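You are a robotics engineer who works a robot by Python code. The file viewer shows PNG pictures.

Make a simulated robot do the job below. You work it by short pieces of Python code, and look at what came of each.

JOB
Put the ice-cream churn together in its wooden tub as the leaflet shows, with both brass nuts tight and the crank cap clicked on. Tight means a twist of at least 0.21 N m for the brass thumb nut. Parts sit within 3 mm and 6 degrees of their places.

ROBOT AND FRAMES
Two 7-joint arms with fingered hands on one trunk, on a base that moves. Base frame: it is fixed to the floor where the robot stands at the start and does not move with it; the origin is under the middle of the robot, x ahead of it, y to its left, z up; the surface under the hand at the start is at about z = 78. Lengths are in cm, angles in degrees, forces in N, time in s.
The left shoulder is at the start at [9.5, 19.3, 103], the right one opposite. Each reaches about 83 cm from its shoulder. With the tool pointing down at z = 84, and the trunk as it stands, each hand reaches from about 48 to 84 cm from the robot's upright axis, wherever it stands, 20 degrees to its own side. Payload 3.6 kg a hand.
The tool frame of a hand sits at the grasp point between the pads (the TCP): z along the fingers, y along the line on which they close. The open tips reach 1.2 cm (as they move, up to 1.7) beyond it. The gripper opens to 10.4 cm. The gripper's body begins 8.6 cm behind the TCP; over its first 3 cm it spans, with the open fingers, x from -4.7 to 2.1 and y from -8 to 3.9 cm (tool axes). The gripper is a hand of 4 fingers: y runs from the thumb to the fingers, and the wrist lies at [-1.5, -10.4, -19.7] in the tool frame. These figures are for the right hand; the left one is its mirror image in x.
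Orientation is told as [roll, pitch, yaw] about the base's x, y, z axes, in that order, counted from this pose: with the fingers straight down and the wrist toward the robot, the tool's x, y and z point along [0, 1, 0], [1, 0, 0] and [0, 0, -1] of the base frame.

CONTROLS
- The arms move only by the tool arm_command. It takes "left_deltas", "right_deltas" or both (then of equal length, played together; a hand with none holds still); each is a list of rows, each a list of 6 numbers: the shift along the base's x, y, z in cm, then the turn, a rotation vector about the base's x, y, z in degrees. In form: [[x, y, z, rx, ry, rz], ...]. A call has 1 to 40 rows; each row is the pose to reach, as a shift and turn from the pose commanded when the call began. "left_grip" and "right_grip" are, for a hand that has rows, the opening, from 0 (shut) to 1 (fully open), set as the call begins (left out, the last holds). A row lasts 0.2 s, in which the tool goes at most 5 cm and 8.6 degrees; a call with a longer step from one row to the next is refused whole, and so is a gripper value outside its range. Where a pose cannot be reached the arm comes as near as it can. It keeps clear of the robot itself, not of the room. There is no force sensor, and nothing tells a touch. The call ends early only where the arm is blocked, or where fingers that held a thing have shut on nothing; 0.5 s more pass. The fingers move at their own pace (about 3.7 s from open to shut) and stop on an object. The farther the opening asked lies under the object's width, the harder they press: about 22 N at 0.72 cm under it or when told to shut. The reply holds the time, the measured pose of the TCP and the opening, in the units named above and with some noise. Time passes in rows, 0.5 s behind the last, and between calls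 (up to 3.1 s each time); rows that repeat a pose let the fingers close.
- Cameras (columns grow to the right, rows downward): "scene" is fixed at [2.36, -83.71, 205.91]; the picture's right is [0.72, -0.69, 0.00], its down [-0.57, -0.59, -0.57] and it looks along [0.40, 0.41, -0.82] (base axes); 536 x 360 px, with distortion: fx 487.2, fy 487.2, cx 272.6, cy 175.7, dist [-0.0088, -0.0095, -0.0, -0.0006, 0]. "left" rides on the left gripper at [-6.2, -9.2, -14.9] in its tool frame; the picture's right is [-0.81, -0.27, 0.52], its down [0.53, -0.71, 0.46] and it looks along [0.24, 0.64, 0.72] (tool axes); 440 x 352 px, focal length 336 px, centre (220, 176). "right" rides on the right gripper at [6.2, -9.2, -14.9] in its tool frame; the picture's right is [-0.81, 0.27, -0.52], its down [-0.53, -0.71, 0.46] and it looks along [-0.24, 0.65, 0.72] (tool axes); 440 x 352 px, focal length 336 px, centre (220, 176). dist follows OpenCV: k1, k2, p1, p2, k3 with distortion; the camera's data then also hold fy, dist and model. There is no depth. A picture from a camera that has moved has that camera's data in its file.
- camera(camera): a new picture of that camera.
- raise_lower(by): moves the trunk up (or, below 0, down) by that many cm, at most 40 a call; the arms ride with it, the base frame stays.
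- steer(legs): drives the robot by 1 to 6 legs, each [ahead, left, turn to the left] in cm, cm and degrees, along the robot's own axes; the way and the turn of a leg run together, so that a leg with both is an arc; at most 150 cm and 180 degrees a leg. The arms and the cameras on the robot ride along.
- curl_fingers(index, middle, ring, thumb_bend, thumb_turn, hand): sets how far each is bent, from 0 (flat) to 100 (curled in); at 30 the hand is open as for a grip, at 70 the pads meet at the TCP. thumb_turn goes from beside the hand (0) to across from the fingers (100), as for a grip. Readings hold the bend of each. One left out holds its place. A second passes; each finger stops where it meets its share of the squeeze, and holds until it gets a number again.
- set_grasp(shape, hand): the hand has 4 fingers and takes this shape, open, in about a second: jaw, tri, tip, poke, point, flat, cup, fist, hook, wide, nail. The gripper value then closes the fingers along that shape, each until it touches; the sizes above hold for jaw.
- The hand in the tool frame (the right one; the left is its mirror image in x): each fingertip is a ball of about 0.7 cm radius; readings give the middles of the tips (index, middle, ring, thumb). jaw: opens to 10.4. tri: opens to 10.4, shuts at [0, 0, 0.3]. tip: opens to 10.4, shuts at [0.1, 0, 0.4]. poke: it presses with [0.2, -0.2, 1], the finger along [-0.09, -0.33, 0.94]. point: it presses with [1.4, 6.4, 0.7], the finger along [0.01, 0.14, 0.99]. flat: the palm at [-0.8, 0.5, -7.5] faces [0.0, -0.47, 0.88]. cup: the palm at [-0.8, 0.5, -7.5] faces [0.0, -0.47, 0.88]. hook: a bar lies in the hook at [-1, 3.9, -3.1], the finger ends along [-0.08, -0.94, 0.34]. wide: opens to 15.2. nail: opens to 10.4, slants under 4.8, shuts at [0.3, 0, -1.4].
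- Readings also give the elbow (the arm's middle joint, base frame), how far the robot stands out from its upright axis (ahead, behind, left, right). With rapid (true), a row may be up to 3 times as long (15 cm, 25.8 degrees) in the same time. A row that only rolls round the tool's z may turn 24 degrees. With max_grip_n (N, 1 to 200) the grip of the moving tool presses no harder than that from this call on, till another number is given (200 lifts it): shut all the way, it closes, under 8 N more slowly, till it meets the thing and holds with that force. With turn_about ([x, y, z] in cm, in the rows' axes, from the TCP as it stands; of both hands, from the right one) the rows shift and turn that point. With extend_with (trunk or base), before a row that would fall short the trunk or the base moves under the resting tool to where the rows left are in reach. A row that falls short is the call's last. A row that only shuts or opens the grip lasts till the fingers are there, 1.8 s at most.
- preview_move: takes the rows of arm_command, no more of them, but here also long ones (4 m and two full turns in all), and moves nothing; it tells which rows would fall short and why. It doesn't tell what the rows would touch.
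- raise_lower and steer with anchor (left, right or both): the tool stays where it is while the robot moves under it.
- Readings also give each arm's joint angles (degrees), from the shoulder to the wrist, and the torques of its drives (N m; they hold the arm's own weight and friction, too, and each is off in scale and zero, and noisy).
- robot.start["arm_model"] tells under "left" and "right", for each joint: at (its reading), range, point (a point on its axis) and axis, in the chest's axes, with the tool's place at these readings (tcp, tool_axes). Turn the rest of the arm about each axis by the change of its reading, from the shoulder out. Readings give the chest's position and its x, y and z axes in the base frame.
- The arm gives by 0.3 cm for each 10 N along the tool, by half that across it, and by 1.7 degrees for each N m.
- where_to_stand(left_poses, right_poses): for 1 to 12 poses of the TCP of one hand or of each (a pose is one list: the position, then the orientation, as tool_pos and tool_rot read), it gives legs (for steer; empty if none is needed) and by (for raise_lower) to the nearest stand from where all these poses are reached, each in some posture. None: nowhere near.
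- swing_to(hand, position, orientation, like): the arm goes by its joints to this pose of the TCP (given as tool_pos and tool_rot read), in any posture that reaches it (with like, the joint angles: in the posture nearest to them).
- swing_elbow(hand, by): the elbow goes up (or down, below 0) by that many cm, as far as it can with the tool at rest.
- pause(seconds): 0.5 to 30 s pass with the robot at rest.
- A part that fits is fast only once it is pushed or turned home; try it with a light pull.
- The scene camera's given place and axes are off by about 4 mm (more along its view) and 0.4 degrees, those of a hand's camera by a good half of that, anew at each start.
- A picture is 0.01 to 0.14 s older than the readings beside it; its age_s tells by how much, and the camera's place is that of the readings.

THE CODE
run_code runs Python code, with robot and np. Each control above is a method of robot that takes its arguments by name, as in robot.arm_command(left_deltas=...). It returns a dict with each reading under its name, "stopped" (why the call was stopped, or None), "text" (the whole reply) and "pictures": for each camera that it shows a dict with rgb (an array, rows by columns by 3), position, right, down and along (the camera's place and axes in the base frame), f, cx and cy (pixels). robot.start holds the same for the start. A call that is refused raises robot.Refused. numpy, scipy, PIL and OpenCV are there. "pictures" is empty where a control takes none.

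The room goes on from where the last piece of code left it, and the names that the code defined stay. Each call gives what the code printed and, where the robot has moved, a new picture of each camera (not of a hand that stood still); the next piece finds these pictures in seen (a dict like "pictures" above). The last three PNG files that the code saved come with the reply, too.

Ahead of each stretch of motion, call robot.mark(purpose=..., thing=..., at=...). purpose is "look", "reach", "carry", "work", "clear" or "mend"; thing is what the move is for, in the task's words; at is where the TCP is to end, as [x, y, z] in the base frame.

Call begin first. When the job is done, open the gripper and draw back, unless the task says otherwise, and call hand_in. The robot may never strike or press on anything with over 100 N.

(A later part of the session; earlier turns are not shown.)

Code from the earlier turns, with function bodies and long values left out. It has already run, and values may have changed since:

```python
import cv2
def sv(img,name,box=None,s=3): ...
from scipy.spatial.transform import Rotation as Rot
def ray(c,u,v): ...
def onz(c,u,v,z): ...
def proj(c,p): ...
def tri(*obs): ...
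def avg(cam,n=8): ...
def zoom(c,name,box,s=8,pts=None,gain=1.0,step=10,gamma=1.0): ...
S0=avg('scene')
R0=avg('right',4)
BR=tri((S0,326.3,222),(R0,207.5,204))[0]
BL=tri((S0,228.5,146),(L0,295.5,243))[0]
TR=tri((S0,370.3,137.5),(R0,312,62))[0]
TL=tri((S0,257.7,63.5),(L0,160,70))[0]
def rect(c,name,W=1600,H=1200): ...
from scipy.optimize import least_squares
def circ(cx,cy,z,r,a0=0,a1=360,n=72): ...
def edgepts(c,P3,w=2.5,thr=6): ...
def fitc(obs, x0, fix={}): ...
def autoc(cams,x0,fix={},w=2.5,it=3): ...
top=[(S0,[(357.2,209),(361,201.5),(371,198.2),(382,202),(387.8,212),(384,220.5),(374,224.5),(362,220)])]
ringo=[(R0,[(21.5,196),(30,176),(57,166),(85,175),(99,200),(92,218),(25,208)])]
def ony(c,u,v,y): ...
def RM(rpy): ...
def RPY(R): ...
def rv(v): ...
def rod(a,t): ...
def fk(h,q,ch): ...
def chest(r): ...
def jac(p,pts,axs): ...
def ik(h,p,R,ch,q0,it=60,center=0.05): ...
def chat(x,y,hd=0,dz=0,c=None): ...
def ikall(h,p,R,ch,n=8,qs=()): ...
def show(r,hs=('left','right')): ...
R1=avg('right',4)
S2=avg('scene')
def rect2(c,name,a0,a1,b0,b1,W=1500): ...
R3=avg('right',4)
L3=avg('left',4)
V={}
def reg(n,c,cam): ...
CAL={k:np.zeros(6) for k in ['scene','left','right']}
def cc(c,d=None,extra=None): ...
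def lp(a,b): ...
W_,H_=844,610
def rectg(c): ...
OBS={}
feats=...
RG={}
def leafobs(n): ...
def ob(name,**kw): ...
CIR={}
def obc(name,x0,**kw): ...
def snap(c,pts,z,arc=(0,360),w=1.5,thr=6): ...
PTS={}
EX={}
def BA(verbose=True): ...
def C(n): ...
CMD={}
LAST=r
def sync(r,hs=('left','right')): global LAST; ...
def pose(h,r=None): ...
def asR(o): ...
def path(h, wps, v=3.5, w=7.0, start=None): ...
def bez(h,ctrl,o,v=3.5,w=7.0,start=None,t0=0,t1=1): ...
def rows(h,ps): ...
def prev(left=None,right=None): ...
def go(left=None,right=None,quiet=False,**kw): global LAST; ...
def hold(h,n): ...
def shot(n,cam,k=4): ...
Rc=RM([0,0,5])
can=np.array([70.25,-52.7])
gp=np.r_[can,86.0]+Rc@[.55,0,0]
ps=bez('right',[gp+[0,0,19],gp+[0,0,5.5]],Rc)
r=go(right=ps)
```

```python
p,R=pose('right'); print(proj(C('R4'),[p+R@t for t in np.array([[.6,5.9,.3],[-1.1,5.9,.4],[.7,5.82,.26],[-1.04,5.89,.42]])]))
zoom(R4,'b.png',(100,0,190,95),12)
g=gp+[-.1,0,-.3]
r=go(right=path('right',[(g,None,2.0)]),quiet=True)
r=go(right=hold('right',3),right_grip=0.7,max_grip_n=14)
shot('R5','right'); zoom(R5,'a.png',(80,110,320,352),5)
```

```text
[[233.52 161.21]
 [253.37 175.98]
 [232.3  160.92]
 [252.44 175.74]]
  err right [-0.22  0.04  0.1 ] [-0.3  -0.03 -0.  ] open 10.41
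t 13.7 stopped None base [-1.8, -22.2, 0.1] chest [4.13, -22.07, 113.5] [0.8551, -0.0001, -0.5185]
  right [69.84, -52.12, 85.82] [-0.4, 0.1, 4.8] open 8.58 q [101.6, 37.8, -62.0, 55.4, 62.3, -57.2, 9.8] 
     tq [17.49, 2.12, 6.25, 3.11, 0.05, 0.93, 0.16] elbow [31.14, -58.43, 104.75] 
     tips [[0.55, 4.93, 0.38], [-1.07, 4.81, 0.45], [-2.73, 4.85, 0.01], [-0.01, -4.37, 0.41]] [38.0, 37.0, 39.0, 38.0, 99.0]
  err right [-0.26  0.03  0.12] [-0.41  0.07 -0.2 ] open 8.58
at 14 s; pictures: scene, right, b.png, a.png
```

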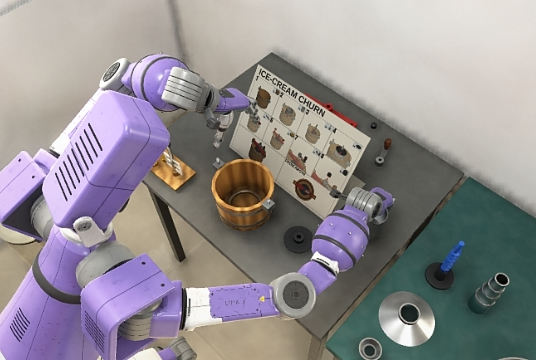

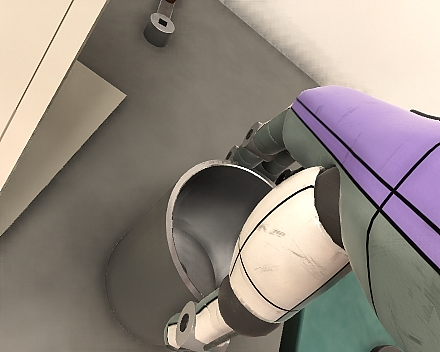

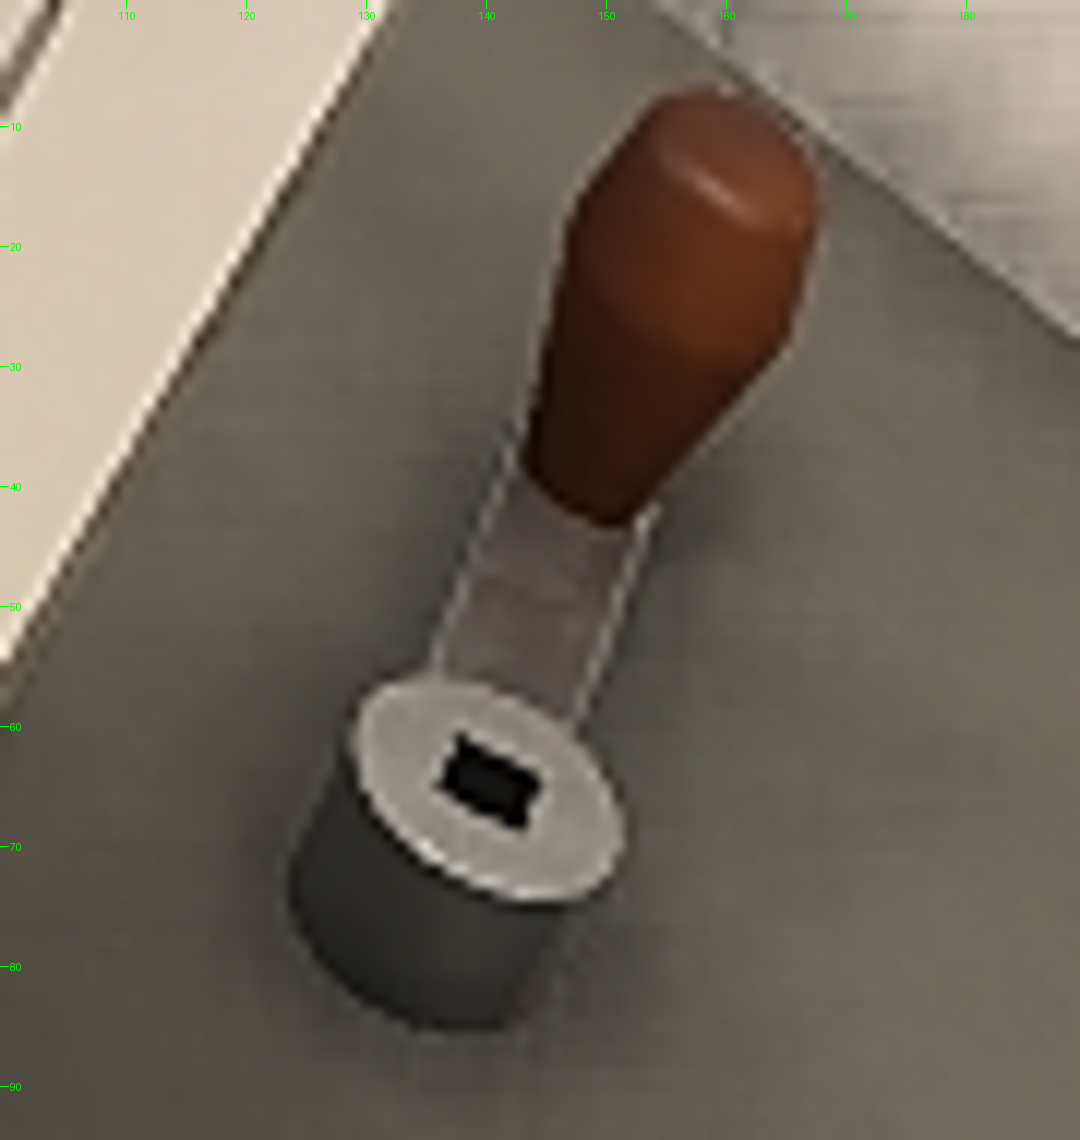

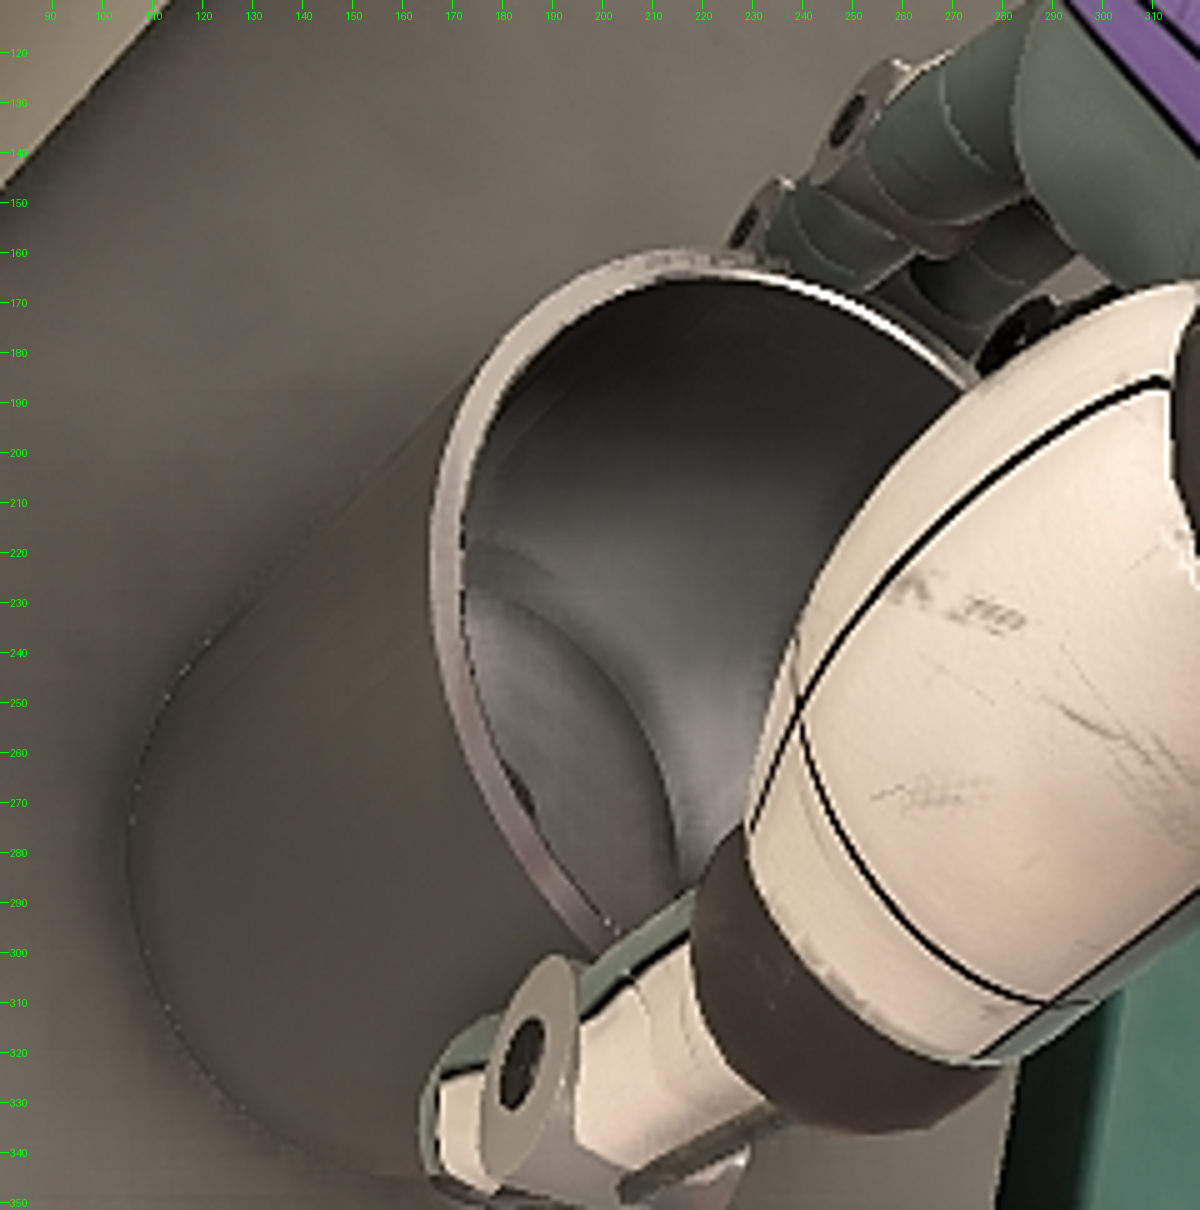

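```python
obc('can0',None if 0 else CIR['can0']['x'],R4=snap(R4,[(119.5,270),(134,228),(178,206),(215,220),(130,309),(160,340)],87.7,(-50,160),w=2))
ob('crh',R4=(140.3,64.6),S0=(379.4,159.2)); ob('lfb',R4=(105.7,135),S0=(365,183.3))
TUB=np.array([48.82,-22.02]); Rt=RM([0,0,30]); tp=np.r_[TUB,103.5]+Rt@[.55,-.3,0]
p0=CMD['right'][0]
a=path('right',[(p0+[0,0,1],None,1)]); a+=bez('right',[p0+[0,0,14],[54,-54,108],[50,-40,103.5],tp],Rt,start=a[-1],t0=.2)
b=bez('left',[[43,-5,118],[42,2.3,114],[42,2.3,103]],[0,0,-50])
print(np.array([x[0] for x in a])); print(len(a),len(b)); t=prev(left=b,right=a); print(t)
if t.startswith('every'):
    robot.mark(purpose='carry',thing='can',at=[48.4,-21.7,87])
    r=go(left=b,right=a); shot('R6','right'); shot('L6','left')
    sv(R6['rgb'],'a.png',s=3); sv(L6['rgb'],'b.png',s=3)
```

```text
[[ 70.1  -52.15  86.7 ]
 [ 70.   -52.16  88.41]
 [ 69.19 -52.2   91.73]
 [ 67.7  -52.14  94.81]
 [ 65.67 -51.85  97.54]
 [ 63.25 -51.19  99.87]
 [ 60.64 -50.01 101.72]
 [ 58.04 -48.22 103.04]
 [ 55.7  -45.86 103.83]
 [ 53.74 -43.08 104.2 ]
 [ 52.2  -40.02 104.26]
 [ 51.   -36.82 104.16]
 [ 50.09 -33.52 103.98]
 [ 49.39 -30.18 103.78]
 [ 48.86 -26.8  103.61]
 [ 48.45 -23.4  103.51]
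 [ 48.29 -21.69 103.5 ]]
17 12
every row is in reach
left fingertips at the last pose, as now bent (base frame): [[45.3, -2.5, 102.8], [46.6, -1.4, 102.7], [48.0, -0.4, 103.1], [38.2, 6.9, 102.9]]
right fingertips at the last pose, as now bent (base frame): [[52.2, -18.8, 103.2], [53.0, -20.3, 103.2], [53.7, -21.7, 103.6], [44.4, -23.9, 103.2]]
STOPPED stopped in row 7 (right hand): the held thing left the tool; the commanded pose is now the measured one
t 15.7 stopped stopped in row 7 (right hand): the held thing left the tool; the commanded pose is now the measured one base [-1.8, -22.2, 0.1] chest [4.13, -22.02, 113.35] [0.8546, 0.0, -0.5193]
  left [43.13, -5.33, 115.36] [0.1, -0.2, -28.6] open 10.39 q [134.4, 57.1, -58.7, 116.0, 95.3, -93.2, 33.3] 
     tq [9.96, -1.77, 7.7, -2.98, -0.15, 0.33, 0.04] elbow [24.15, 22.03, 118.03] 
     tips [[-0.58, 5.77, 0.26], [1.1, 5.9, 0.34], [2.72, 5.98, 0.06], [0.02, -5.89, 0.19]] [30.0, 30.0, 30.0, 30.0, 97.0]
  right [61.13, -50.58, 101.47] [0.0, -0.3, 9.5] open 7.3 q [111.2, 53.3, -58.3, 87.2, 69.2, -78.0, 19.8] 
     tq [15.25, 0.49, 7.28, 1.36, -0.06, 0.6, 0.04] elbow [26.31, -64.8, 110.31] 
     tips [[0.61, 4.36, 0.36], [-1.09, 4.27, 0.44], [-2.78, 4.39, 0.01], [0.01, -4.34, 0.32]] [42.0, 43.0, 42.0, 42.0, 99.0]
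  err left [0. 0. 0.] [0. 0. 0.] open 10.39
  err right [0. 0. 0.] [0. 0. 0.] open 7.3
at 16 s; pictures: scene, right, left, a.png, b.png
```

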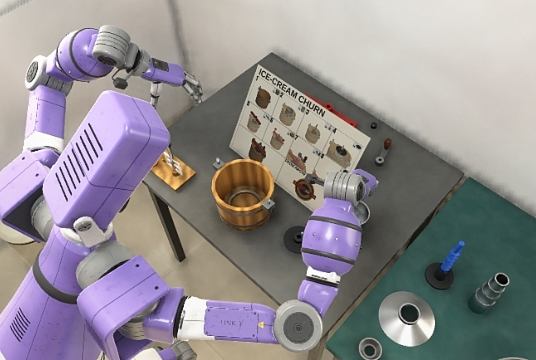

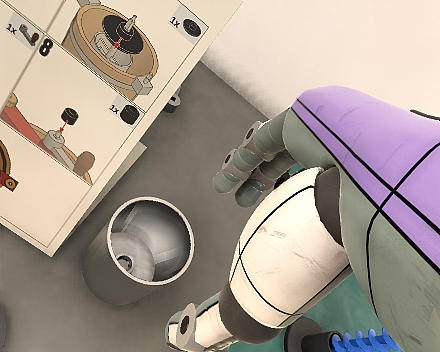

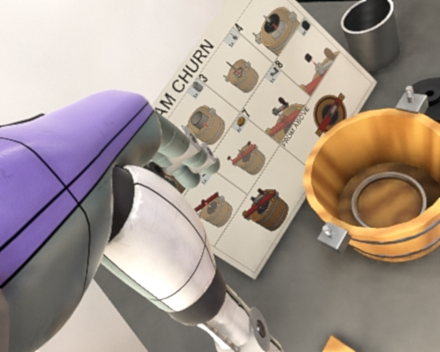

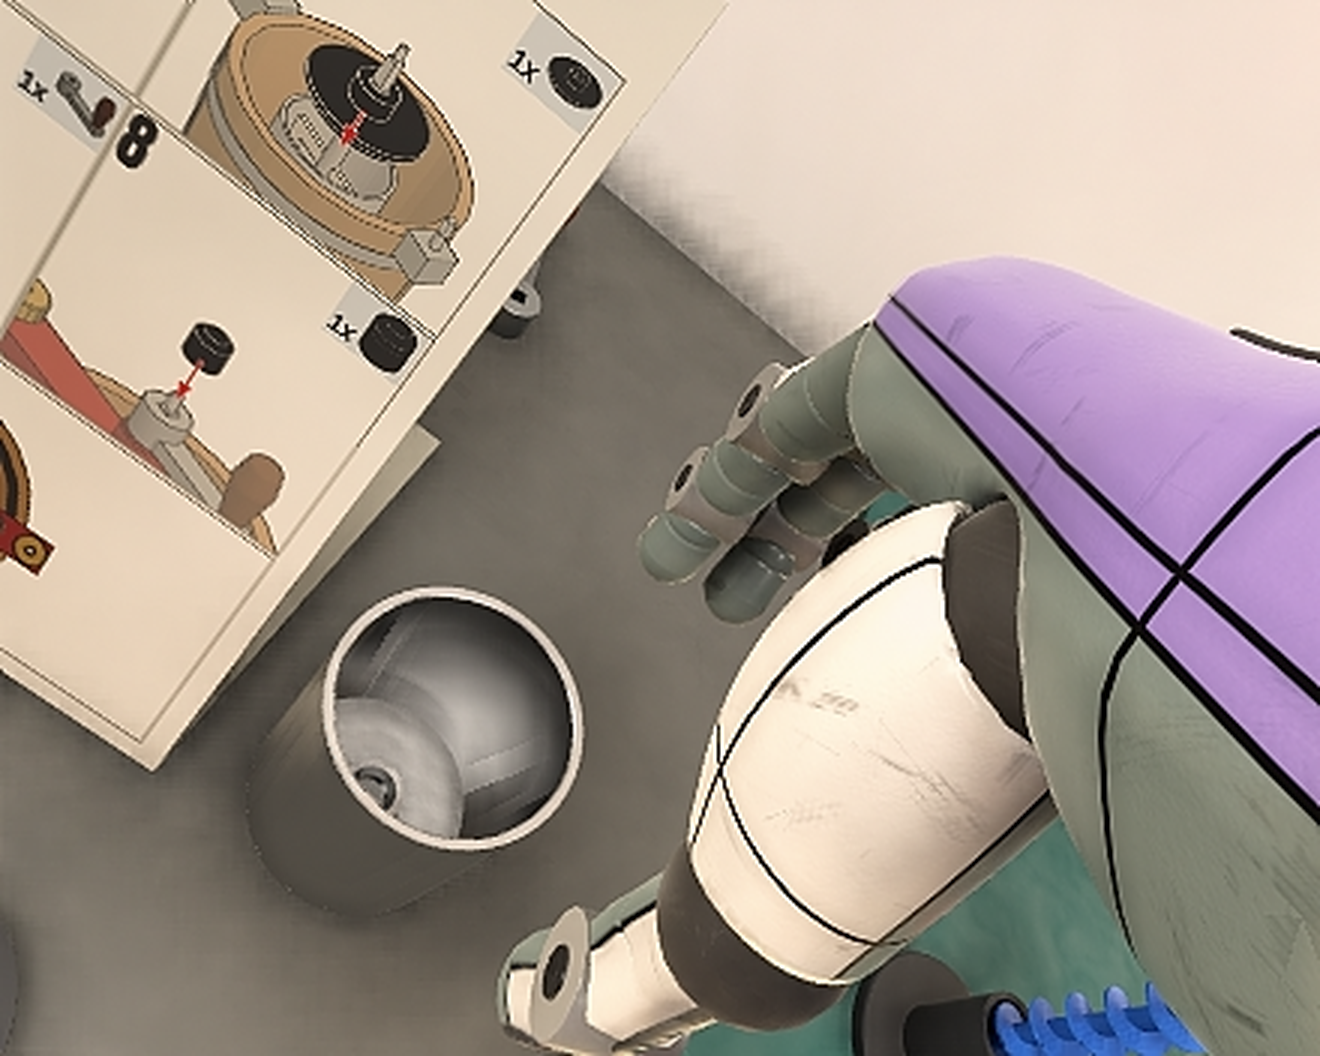

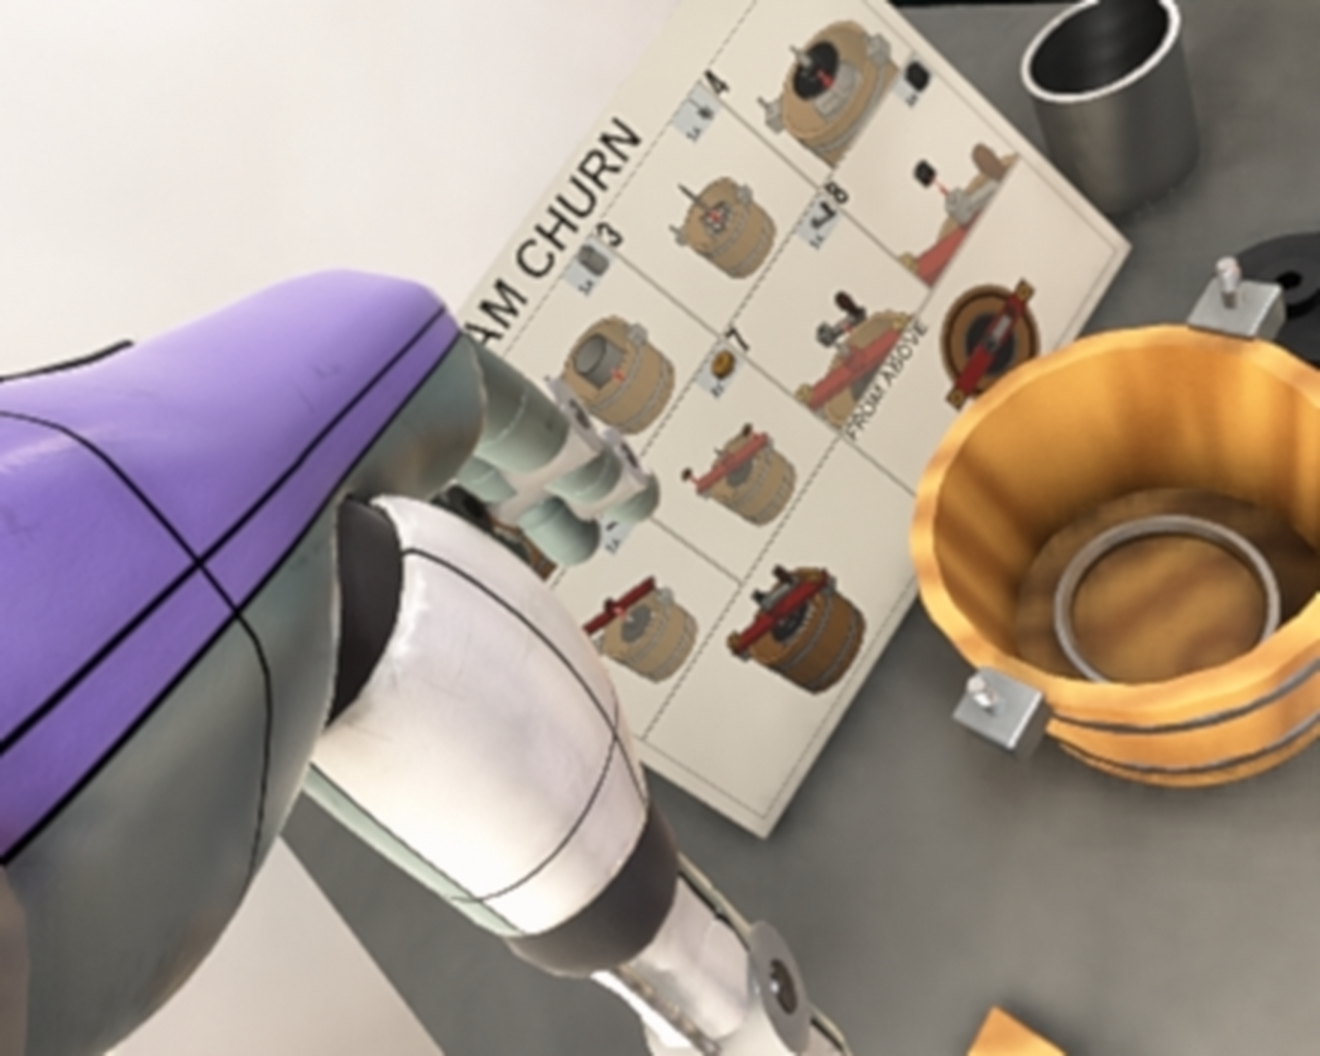

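```python
def toolcam(n):
    c=C(n); p,R=pose(c['cam'],c['read']); o=dict(c); o['position']=R.T@(c['position']-p)
    for k in('right','down','along'): o[k]=R.T@c[k]
    return o
def onx(c,u,v,x):
    o,d=ray(c,u,v); return o+d*(x-o[0])/d[0]
for n,pp in [('R4',[(230.5,150.5),(248,136),(178,337.5)]),('R5',[(228.3,154.7),(249,133.5),(183.7,322)]),('R6',[(227.5,159.5),(250,133.5),(184.5,323)])]:
    t=toolcam(n); print(n,onx(t,*pp[0],1.3),onx(t,*pp[1],1.5),onx(t,*pp[2],.9))
c6=snap(R6,[(107,232),(148,195),(194,241),(156,283),(120,207)],87.7,w=1.5)
l6=snap(L6,[(340,22),(350,7),(393,6),(380,26),(356,33)],87.7,w=1.2)
obc('can1',[67,-52,87.7,4.25],R6=c6,L6=l6)
obc('ring',CIR['ring']['x'],L6=snap(L6,[(351,203),(390,171),(426,200),(362,180),(360,224)],80.3,(-150,100)))
print(leafobs('R6'),leafobs('L6'))
BA()
zoom(L6,'a.png',(305,205,365,260),18); zoom(L6,'b.png',(385,72,440,120),18); zoom(S2,'c.png',(130,25,225,105),12)
```

```text
R4 [ 1.3   5.8  -0.43] [ 1.5   4.93 -2.91] [ 0.9  -5.48 -1.37]
R5 [ 1.3   5.43 -0.49] [ 1.5   5.04 -3.1 ] [ 0.9  -4.82 -1.55]
R6 [ 1.3   4.73 -0.67] [ 1.5   4.81 -3.22] [ 0.9  -5.08 -1.68]
1 11
{'scene': array([-0.02,  0.18, -0.25, -0.1 , -0.26,  0.26]), 'left': array([-0.04, -0.04, -0.19, -0.05,  0.08, -0.03]), 'right': array([ 0.07, -0.05,  0.55,  0.01, -0.09,  0.11])} 
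sd [0.27 0.28 0.3  0.11 0.12 0.13 0.12 0.12 0.15 0.1  0.11 0.09 0.12 0.12
 0.16 0.08 0.09 0.09]
{'L0': (0.09, 'f1', 0.2), 'L1': (0.09, 'f13', 0.2), 'L3': (0.08, 'bR1', 0.2), 'L6': (0.18, 'f7', 0.4), 'R0': (0.08, 'bL2', 0.2), 'R1': (0.16, 'bL2', 0.6), 'R2': (0.1, 'f1', 0.3), 'R3': (0.08, 'f7', 0.1), 'R4': (0.05, 'crh', 0.1), 'R6': (0.31, 'f7', 0.3), 'S0': (0.1, 'f1', 0.3), 'can0R3': 0.21, 'can0S0': 0.32, 'can0R4': 0.21, 'ringR0': 0.15, 'ringR1': 0.23, 'ringL3': 0.18, 'ringL6': 0.18, 'lidR0': 0.21, 'lidR1': 0.19, 'lidS0': 0.15, 'can1R6': 0.26, 'can1L6': 0.37}
{'bR1': array([ 50.59, -30.66,  91.42]), 'bR2': array([ 50.78, -33.08,  91.34]), 'bR3': array([ 48.04, -33.19,  91.51]), 'bR4': array([ 47.85, -30.72,  91.63]), 'sRtop': array([ 49.33, -32.  ,  93.92]), 'lidh': array([ 52.51, -41.22,  80.34]), 'bL2': array([ 49.73, -13.23,  91.35]), 'crh': array([ 91.35, -39.65,  79.92]), 'lfb': array([ 82.03, -41.91,  77.96])}
{'can0': array([ 70.2 , -52.68,  87.67,   4.22]), 'ring': array([ 48.87, -21.98,  80.4 ,   4.94]), 'lid': array([ 52.47, -41.25,  78.98,   4.41]), 'can1': array([ 66.68, -49.36,  87.38,   4.27])}
at 16 s; pictures: a.png, b.png, c.png
```

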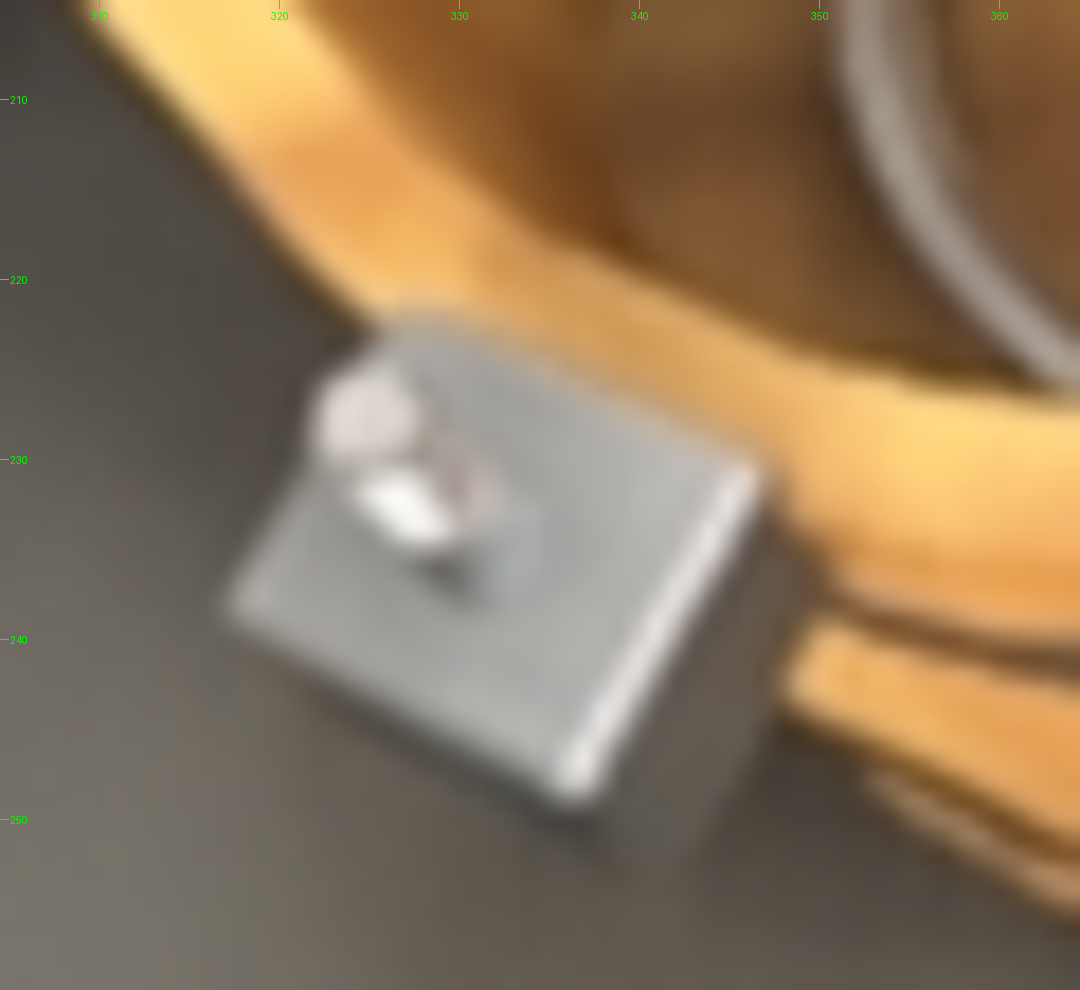

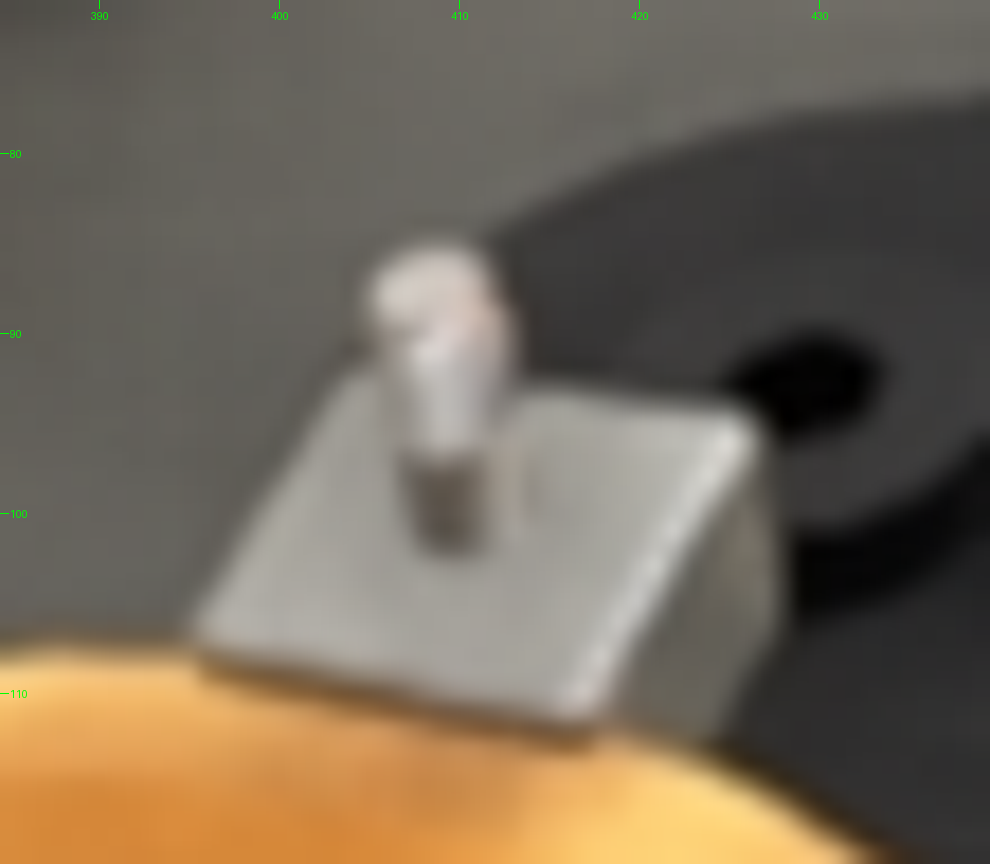

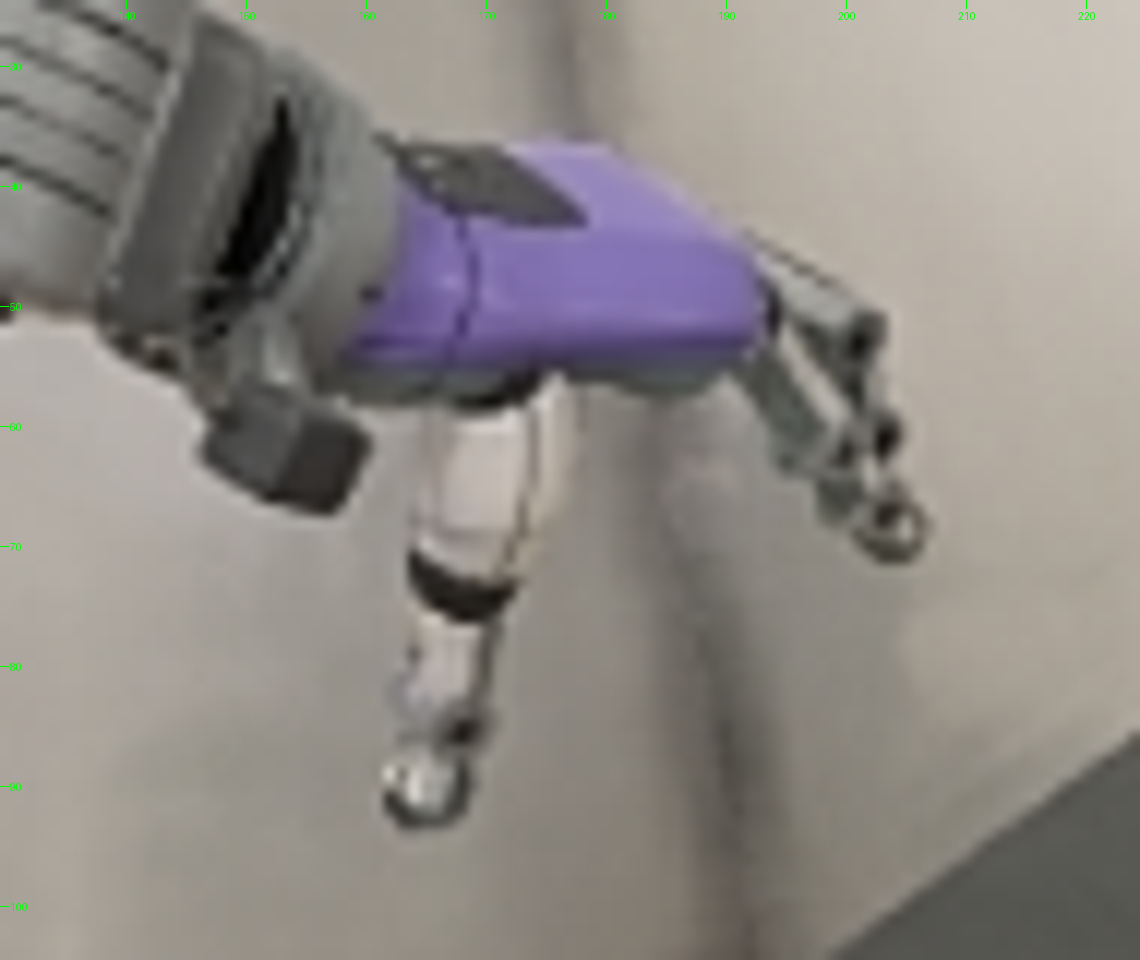

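```python
c5=snap(R5,[(165,222),(175,183),(217,159),(255,168),(172,260),(194,297)],87.7,(-20,150),w=2)
x=fitc([(C('R5'),c5)],[70,-52,87.7,4.25],{3:4.25}); print(x)
p,R=pose('right',R5['read']); print(R.T@(x[0][:3]-p))
print(fitc([(C('R5'),[(120.5,237.7),(113,248.5),(105.7,273.5),(105,281),(112,310),(128,331)])],[70,-52,78,4.25],{3:4.25}))
print(fitc([(C('R4'),[(94.7,268),(83,291.7),(81.5,305),(85,323),(102,349)])],[70,-52,78,4.25],{3:4.25}))
ob('bR1',L6=(394.7,107.3)); ob('bR3',L6=(427,94.7)); ob('bR4',L6=(417.3,111.7)); ob('sRtop',L6=(408.3,87.4)); ob('lidh',L6=(429.2,93))
ob('bL2',L6=(326.8,221)); ob('bL1',L6=(316.5,238.8),L0=(391.3,249)); ob('bL3',L6=(347.2,230.2),L0=(438.3,258)); ob('bL4',L6=(337,249.6),L0=(412,274.7)); ob('sLtop',L6=(324.8,227.7),L0=(410,245))
BA()
zoom(R5,'a.png',(150,250,260,352),11,gamma=.7)
```

```text
(array([ 70.19, -52.7 ,  87.52,   4.25]), 0.005, 36)
[-0.62  0.3  -1.69]
(array([ 70.14, -52.62,  78.24,   4.25]), 0.003, 6)
(array([ 70.07, -52.68,  78.7 ,   4.25]), 0.015, 5)
{'scene': array([-0.02,  0.17, -0.2 , -0.09, -0.25,  0.29]), 'left': array([-0.04, -0.08, -0.18, -0.05,  0.07, -0.05]), 'right': array([ 0.06, -0.06,  0.57,  0.02, -0.06,  0.12])} 
sd [0.27 0.27 0.3  0.11 0.12 0.13 0.12 0.11 0.15 0.1  0.1  0.09 0.12 0.12
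 0.16 0.08 0.09 0.09]
{'L0': (0.11, 'bL1', 0.3), 'L1': (0.1, 'f13', 0.2), 'L3': (0.12, 'bR1', 0.4), 'L6': (0.17, 'bL1', 0.4), 'R0': (0.13, 'bR4', 0.5), 'R1': (0.16, 'bL2', 0.7), 'R2': (0.1, 'f1', 0.2), 'R3': (0.07, 'f18', 0.1), 'R4': (0.05, 'crh', 0.1), 'R6': (0.19, 'f7', 0.2), 'S0': (0.1, 'crh', 0.3), 'can0R3': 0.21, 'can0S0': 0.32, 'can0R4': 0.21, 'ringR0': 0.18, 'ringR1': 0.23, 'ringL3': 0.18, 'ringL6': 0.17, 'lidR0': 0.21, 'lidR1': 0.19, 'lidS0': 0.15, 'can1R6': 0.23, 'can1L6': 0.32}
{'bR1': array([ 50.75, -30.68,  91.19]), 'bR2': array([ 50.86, -33.1 ,  91.27]), 'bR3': array([ 48.07, -33.21,  91.51]), 'bR4': array([ 47.99, -30.74,  91.35]), 'sRtop': array([ 49.4 , -32.01,  93.9 ]), 'lidh': array([ 52.47, -41.21,  80.47]), 'bL2': array([ 49.79, -13.23,  91.33]), 'crh': array([ 91.37, -39.66,  79.94]), 'lfb': array([ 82.  , -41.93,  78.06]), 'bL1': array([ 49.56, -10.74,  91.43]), 'bL3': array([ 47.41, -13.53,  90.59]), 'bL4': array([ 47.14, -10.98,  90.59]), 'sLtop': array([ 48.39, -12.  ,  93.89])}
{'can0': array([ 70.23, -52.67,  87.68,   4.22]), 'ring': array([ 48.89, -22.  ,  80.46,   4.94]), 'lid': array([ 52.5 , -41.25,  79.02,   4.41]), 'can1': array([ 66.62, -49.29,  87.52,   4.26])}
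at 16 s; pictures: a.png
```

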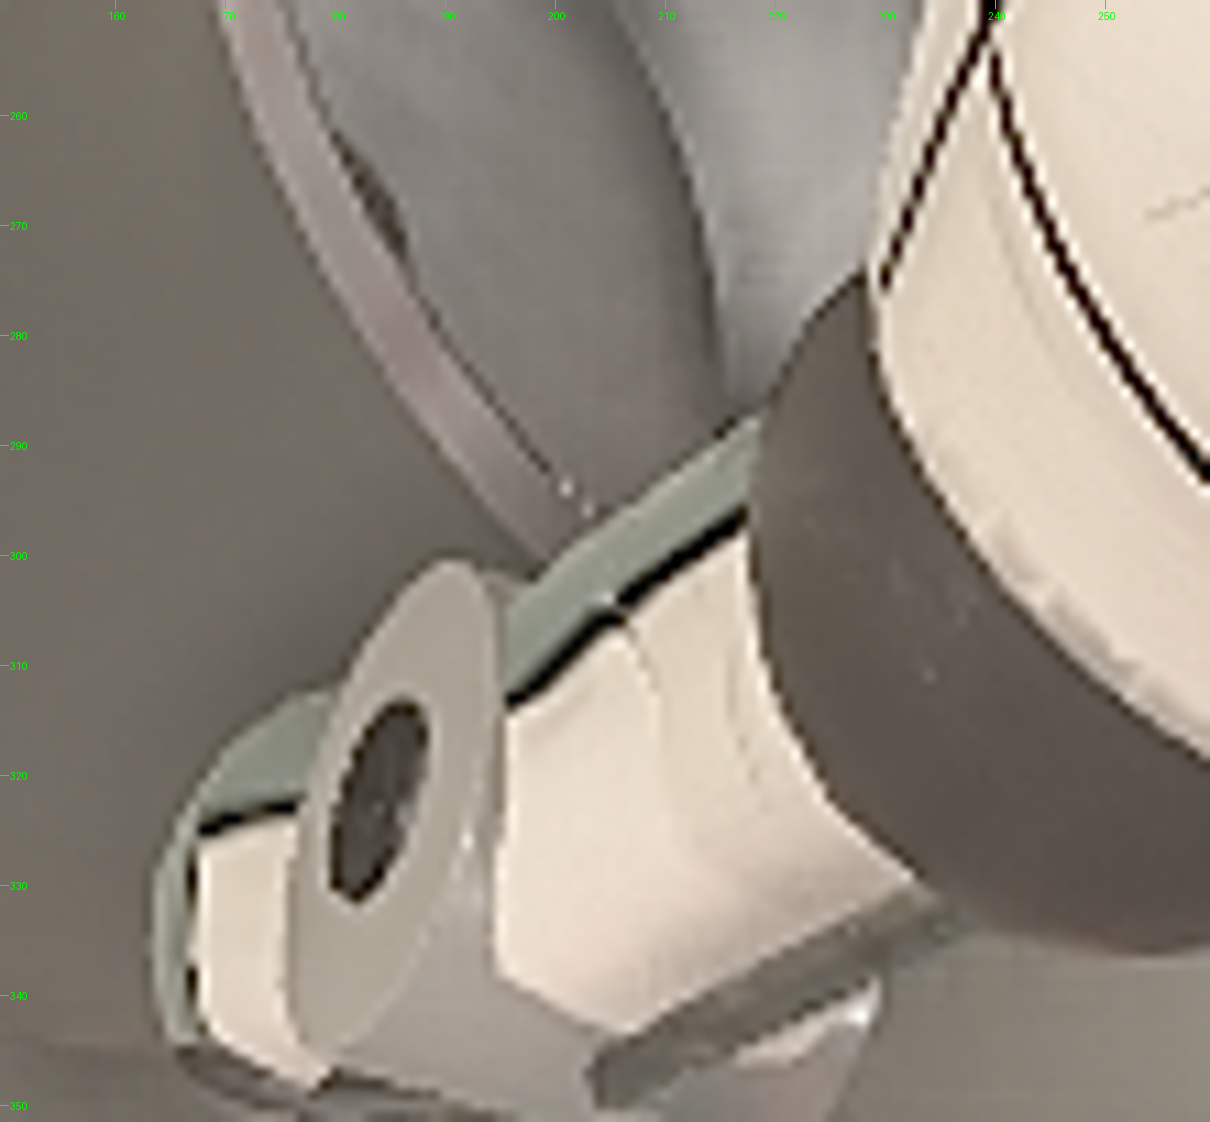

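```python
for k in ['bL3','bL4']: OBS.pop(k)
can=np.array([66.6,-49.32]); Rc=RM([0,0,8]); gp=np.r_[can,85.9]+Rc@[.6,0,0]
robot.mark(purpose='mend',thing='can',at=list(gp))
a=bez('right',[gp+[0,0,13],gp+[0,0,4.5]],Rc,v=2.5); a+=path('right',[(gp,None,1.5)],start=a[-1])
r=go(right=a,right_grip=1.0)
r=go(right=hold('right',5),right_grip=0.0,max_grip_n=200)
shot('R7','right')
r=go(right=path('right',[(gp+[0,0,1.5],None,.5)])+[(gp+[0,0,1.5],Rc)]*2)
shot('R8','right')
def caninhand(n,guess=(-.6,0,-1.6)):
    t=toolcam(n); x=np.r_[guess,4.25]
    for w in (4,3,2):
        e=edgepts(t,circ(*x,-55,110,50),w); x,er,k=fitc([(t,e)],x,{3:4.25})
    return x,er,k
for n in('R7','R8'):
    x=caninhand(n); print(n,x); zoom(V[n],n+'.png',(80,130,300,352),5,pts=np.r_[proj(toolcam(n),circ(*x[0])),proj(toolcam(n),circ(*(x[0]+[0,0,9.4,0])))])
```

```text
t 18.2 stopped None base [-1.8, -22.2, 0.1] chest [4.09, -22.0, 113.34] [0.8546, -0.0001, -0.5192]
  right [66.26, -48.86, 85.93] [0.1, 0.2, 8.1] open 10.16 q [98.5, 43.6, -63.0, 72.2, 60.4, -59.6, 18.2] 
     tq [16.67, 1.83, 7.19, 2.29, -0.04, 0.75, 0.05] elbow [28.82, -60.92, 103.94] 
     tips [[0.57, 5.8, 0.35], [-1.13, 5.97, 0.38], [-2.76, 5.9, -0.08], [-0.03, -5.92, 0.16]] [31.0, 30.0, 30.0, 30.0, 97.0]
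  err right [-0.26 -0.13  0.03] [0.07 0.21 0.1 ] open 10.16
t 20.5 stopped None base [-1.8, -22.2, 0.1] chest [4.09, -21.99, 113.34] [0.8546, -0.0001, -0.5192]
  right [66.38, -48.93, 85.94] [0.0, -0.1, 8.2] open 8.22 q [98.5, 43.7, -63.0, 72.4, 60.2, -59.4, 18.4] 
     tq [15.26, 2.92, 6.62, 2.45, -0.09, 0.44, 0.09] elbow [28.67, -61.29, 104.33] 
     tips [[0.58, 4.43, 0.41], [-1.08, 4.56, 0.43], [-2.71, 3.91, 0.04], [0.13, -4.71, 0.43]] [41.0, 40.0, 45.0, 37.0, 98.0]
  err right [-0.14 -0.2   0.04] [ 0.01 -0.1   0.2 ] open 8.22
t 21.6 stopped None base [-1.8, -22.2, 0.1] chest [4.12, -22.0, 113.33] [0.8545, -0.0001, -0.5195]
  right [66.34, -48.66, 87.42] [0.0, 0.2, 8.2] open 8.21 q [99.9, 43.7, -62.5, 73.1, 60.6, -61.6, 18.5] 
     tq [18.11, 1.73, 8.08, 2.49, -0.12, 0.98, 0.09] elbow [29.09, -60.88, 104.78] 
     tips [[0.71, 4.41, 0.42], [-1.08, 4.56, 0.43], [-2.71, 3.91, 0.04], [-0.1, -4.69, 0.34]] [41.0, 40.0, 45.0, 37.0, 99.0]
  err right [-0.18  0.07  0.02] [-0.03  0.2   0.2 ] open 8.21
R7 (array([-0.85,  0.77, -0.53,  4.25]), 0.01, 48)
R8 (array([-0.81,  0.02, -1.33,  4.25]), 0.031, 38)
at 22 s; pictures: scene, right, R7.png, R8.png
```

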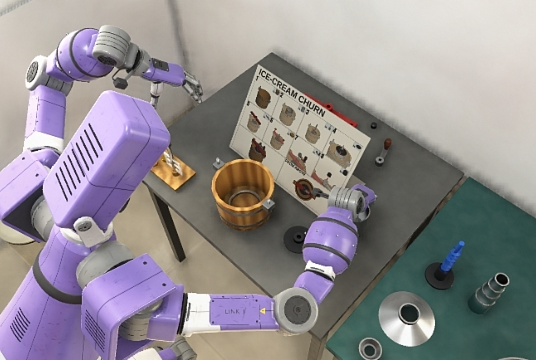

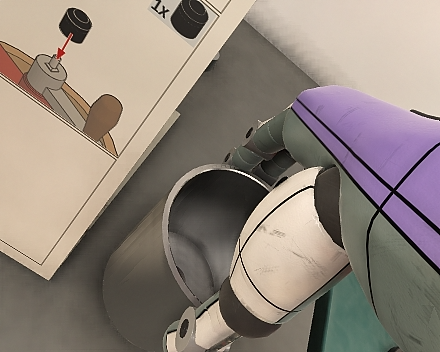

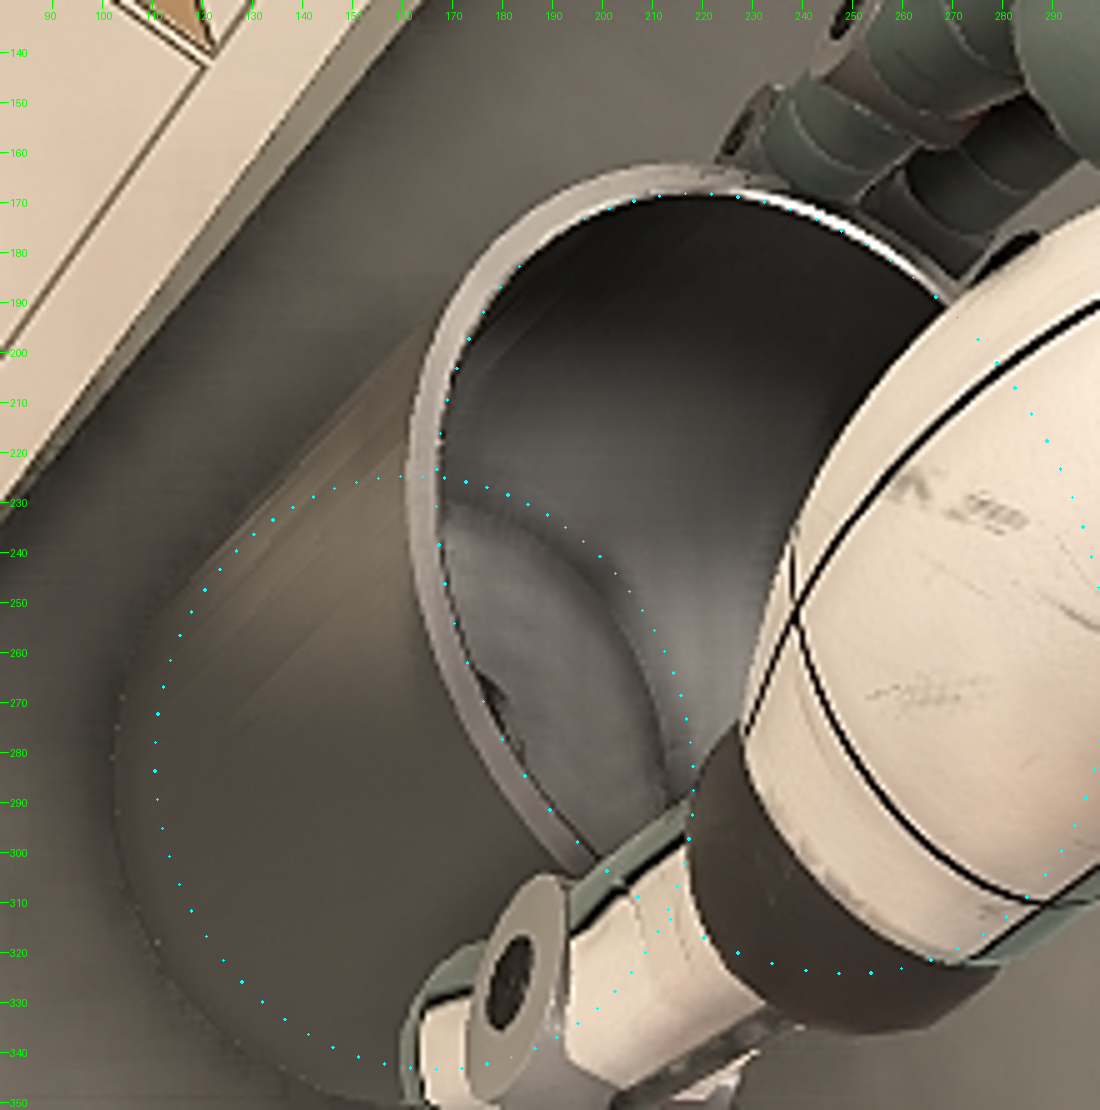

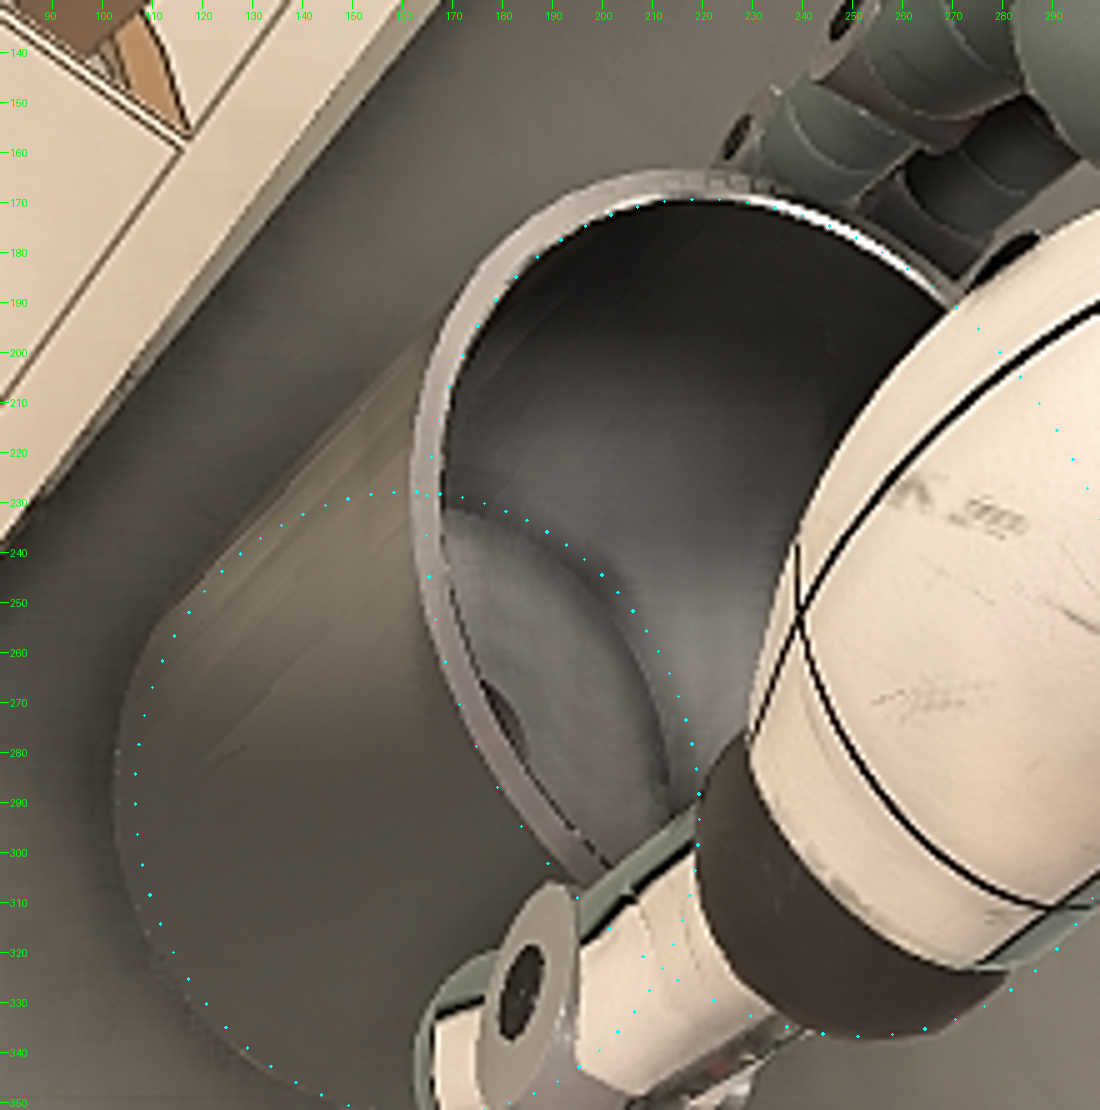

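```python
def caninhand(n):
    t=toolcam(n); x,_,_=fitc([(t,[(161.3,228),(172,187),(214,163),(167,264),(193,305)])],[-.4,0,-1.6,4.25],{3:4.25})
    for w in (2,1.5):
        e=edgepts(t,circ(*x,-55,80,50),w); x,er,k=fitc([(t,e)],x,{3:4.25})
    return x,er,k
print(caninhand('R7'),caninhand('R8'))
off=caninhand('R8')[0][:3]
TUB=np.array([48.88,-22.0]); Rt=RM([0,0,30]); tp=np.r_[TUB,104]-Rt@[off[0],off[1],0]
p0=CMD['right'][0]
a=bez('right',[p0+[0,-1,14],[54,-52,109],[50,-40,104],tp],Rt,v=3,t0=.2)
b=bez('left',[[42,2.3,114],[42,2.3,103]],[0,0,-50],v=2)
t=prev(left=b,right=a); print(t)
if t.startswith('every'):
    robot.mark(purpose='carry',thing='can',at=[tp[0],tp[1],87])
    r=go(left=b,right=a); shot('R9','right'); shot('L9','left')
    print(caninhand('R9'))
    zoom(R9,'a.png',(0,100,300,352),5,pts=proj(C('R9'),circ(*CIR['ring']['x']))); sv(L9['rgb'],'b.png',s=3.5)
```

```text
(array([-0.34,  0.16, -1.53,  4.25]), 0.008, 50) (array([-0.52,  0.22, -1.41,  4.25]), 0.007, 48)
every row is in reach
left fingertips at the last pose, as now bent (base frame): [[45.2, -2.5, 102.7], [46.6, -1.5, 102.6], [47.9, -0.4, 103.0], [38.2, 6.9, 102.8]]
right fingertips at the last pose, as now bent (base frame): [[51.8, -18.8, 103.6], [52.8, -20.2, 103.6], [53.2, -22.0, 104.0], [44.3, -24.0, 103.6]]
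t 25.5 stopped None base [-1.8, -22.2, 0.1] chest [4.1, -22.0, 113.37] [0.8547, -0.0001, -0.519]
  left [41.94, 2.32, 102.87] [0.2, 0.2, -49.8] open 10.39 q [111.2, 78.8, -58.3, 120.2, 104.0, -73.2, -7.2] 
     tq [7.06, 1.64, 9.42, -1.22, 0.21, 0.48, 0.01] elbow [14.35, 27.64, 112.39] 
     tips [[-0.58, 5.77, 0.26], [1.1, 5.9, 0.34], [2.72, 5.98, 0.06], [0.02, -5.89, 0.19]] [30.0, 30.0, 30.0, 30.0, 97.0]
  right [48.48, -21.71, 104.05] [-0.1, 0.1, 30.1] open 8.22 q [117.5, 28.5, -63.4, 112.0, 67.4, -90.4, 47.5] 
     tq [15.06, -0.98, 8.28, 0.25, -0.5, 0.78, 0.09] elbow [34.5, -54.22, 111.88] 
     tips [[0.54, 4.36, 0.42], [-1.08, 4.56, 0.43], [-2.86, 4.0, 0.15], [-0.1, -4.79, 0.44]] [42.0, 40.0, 45.0, 36.0, 99.0]
  err left [-0.06  0.02 -0.13] [ 0.28 -0.02  0.2 ] open 10.39
  err right [ 0.05 -0.05  0.05] [-0.14  0.04  0.1 ] open 8.22
(array([-0.56,  0.14, -1.35,  4.25]), 0.011, 49)
at 25 s; pictures: scene, right, left, a.png, b.png
```

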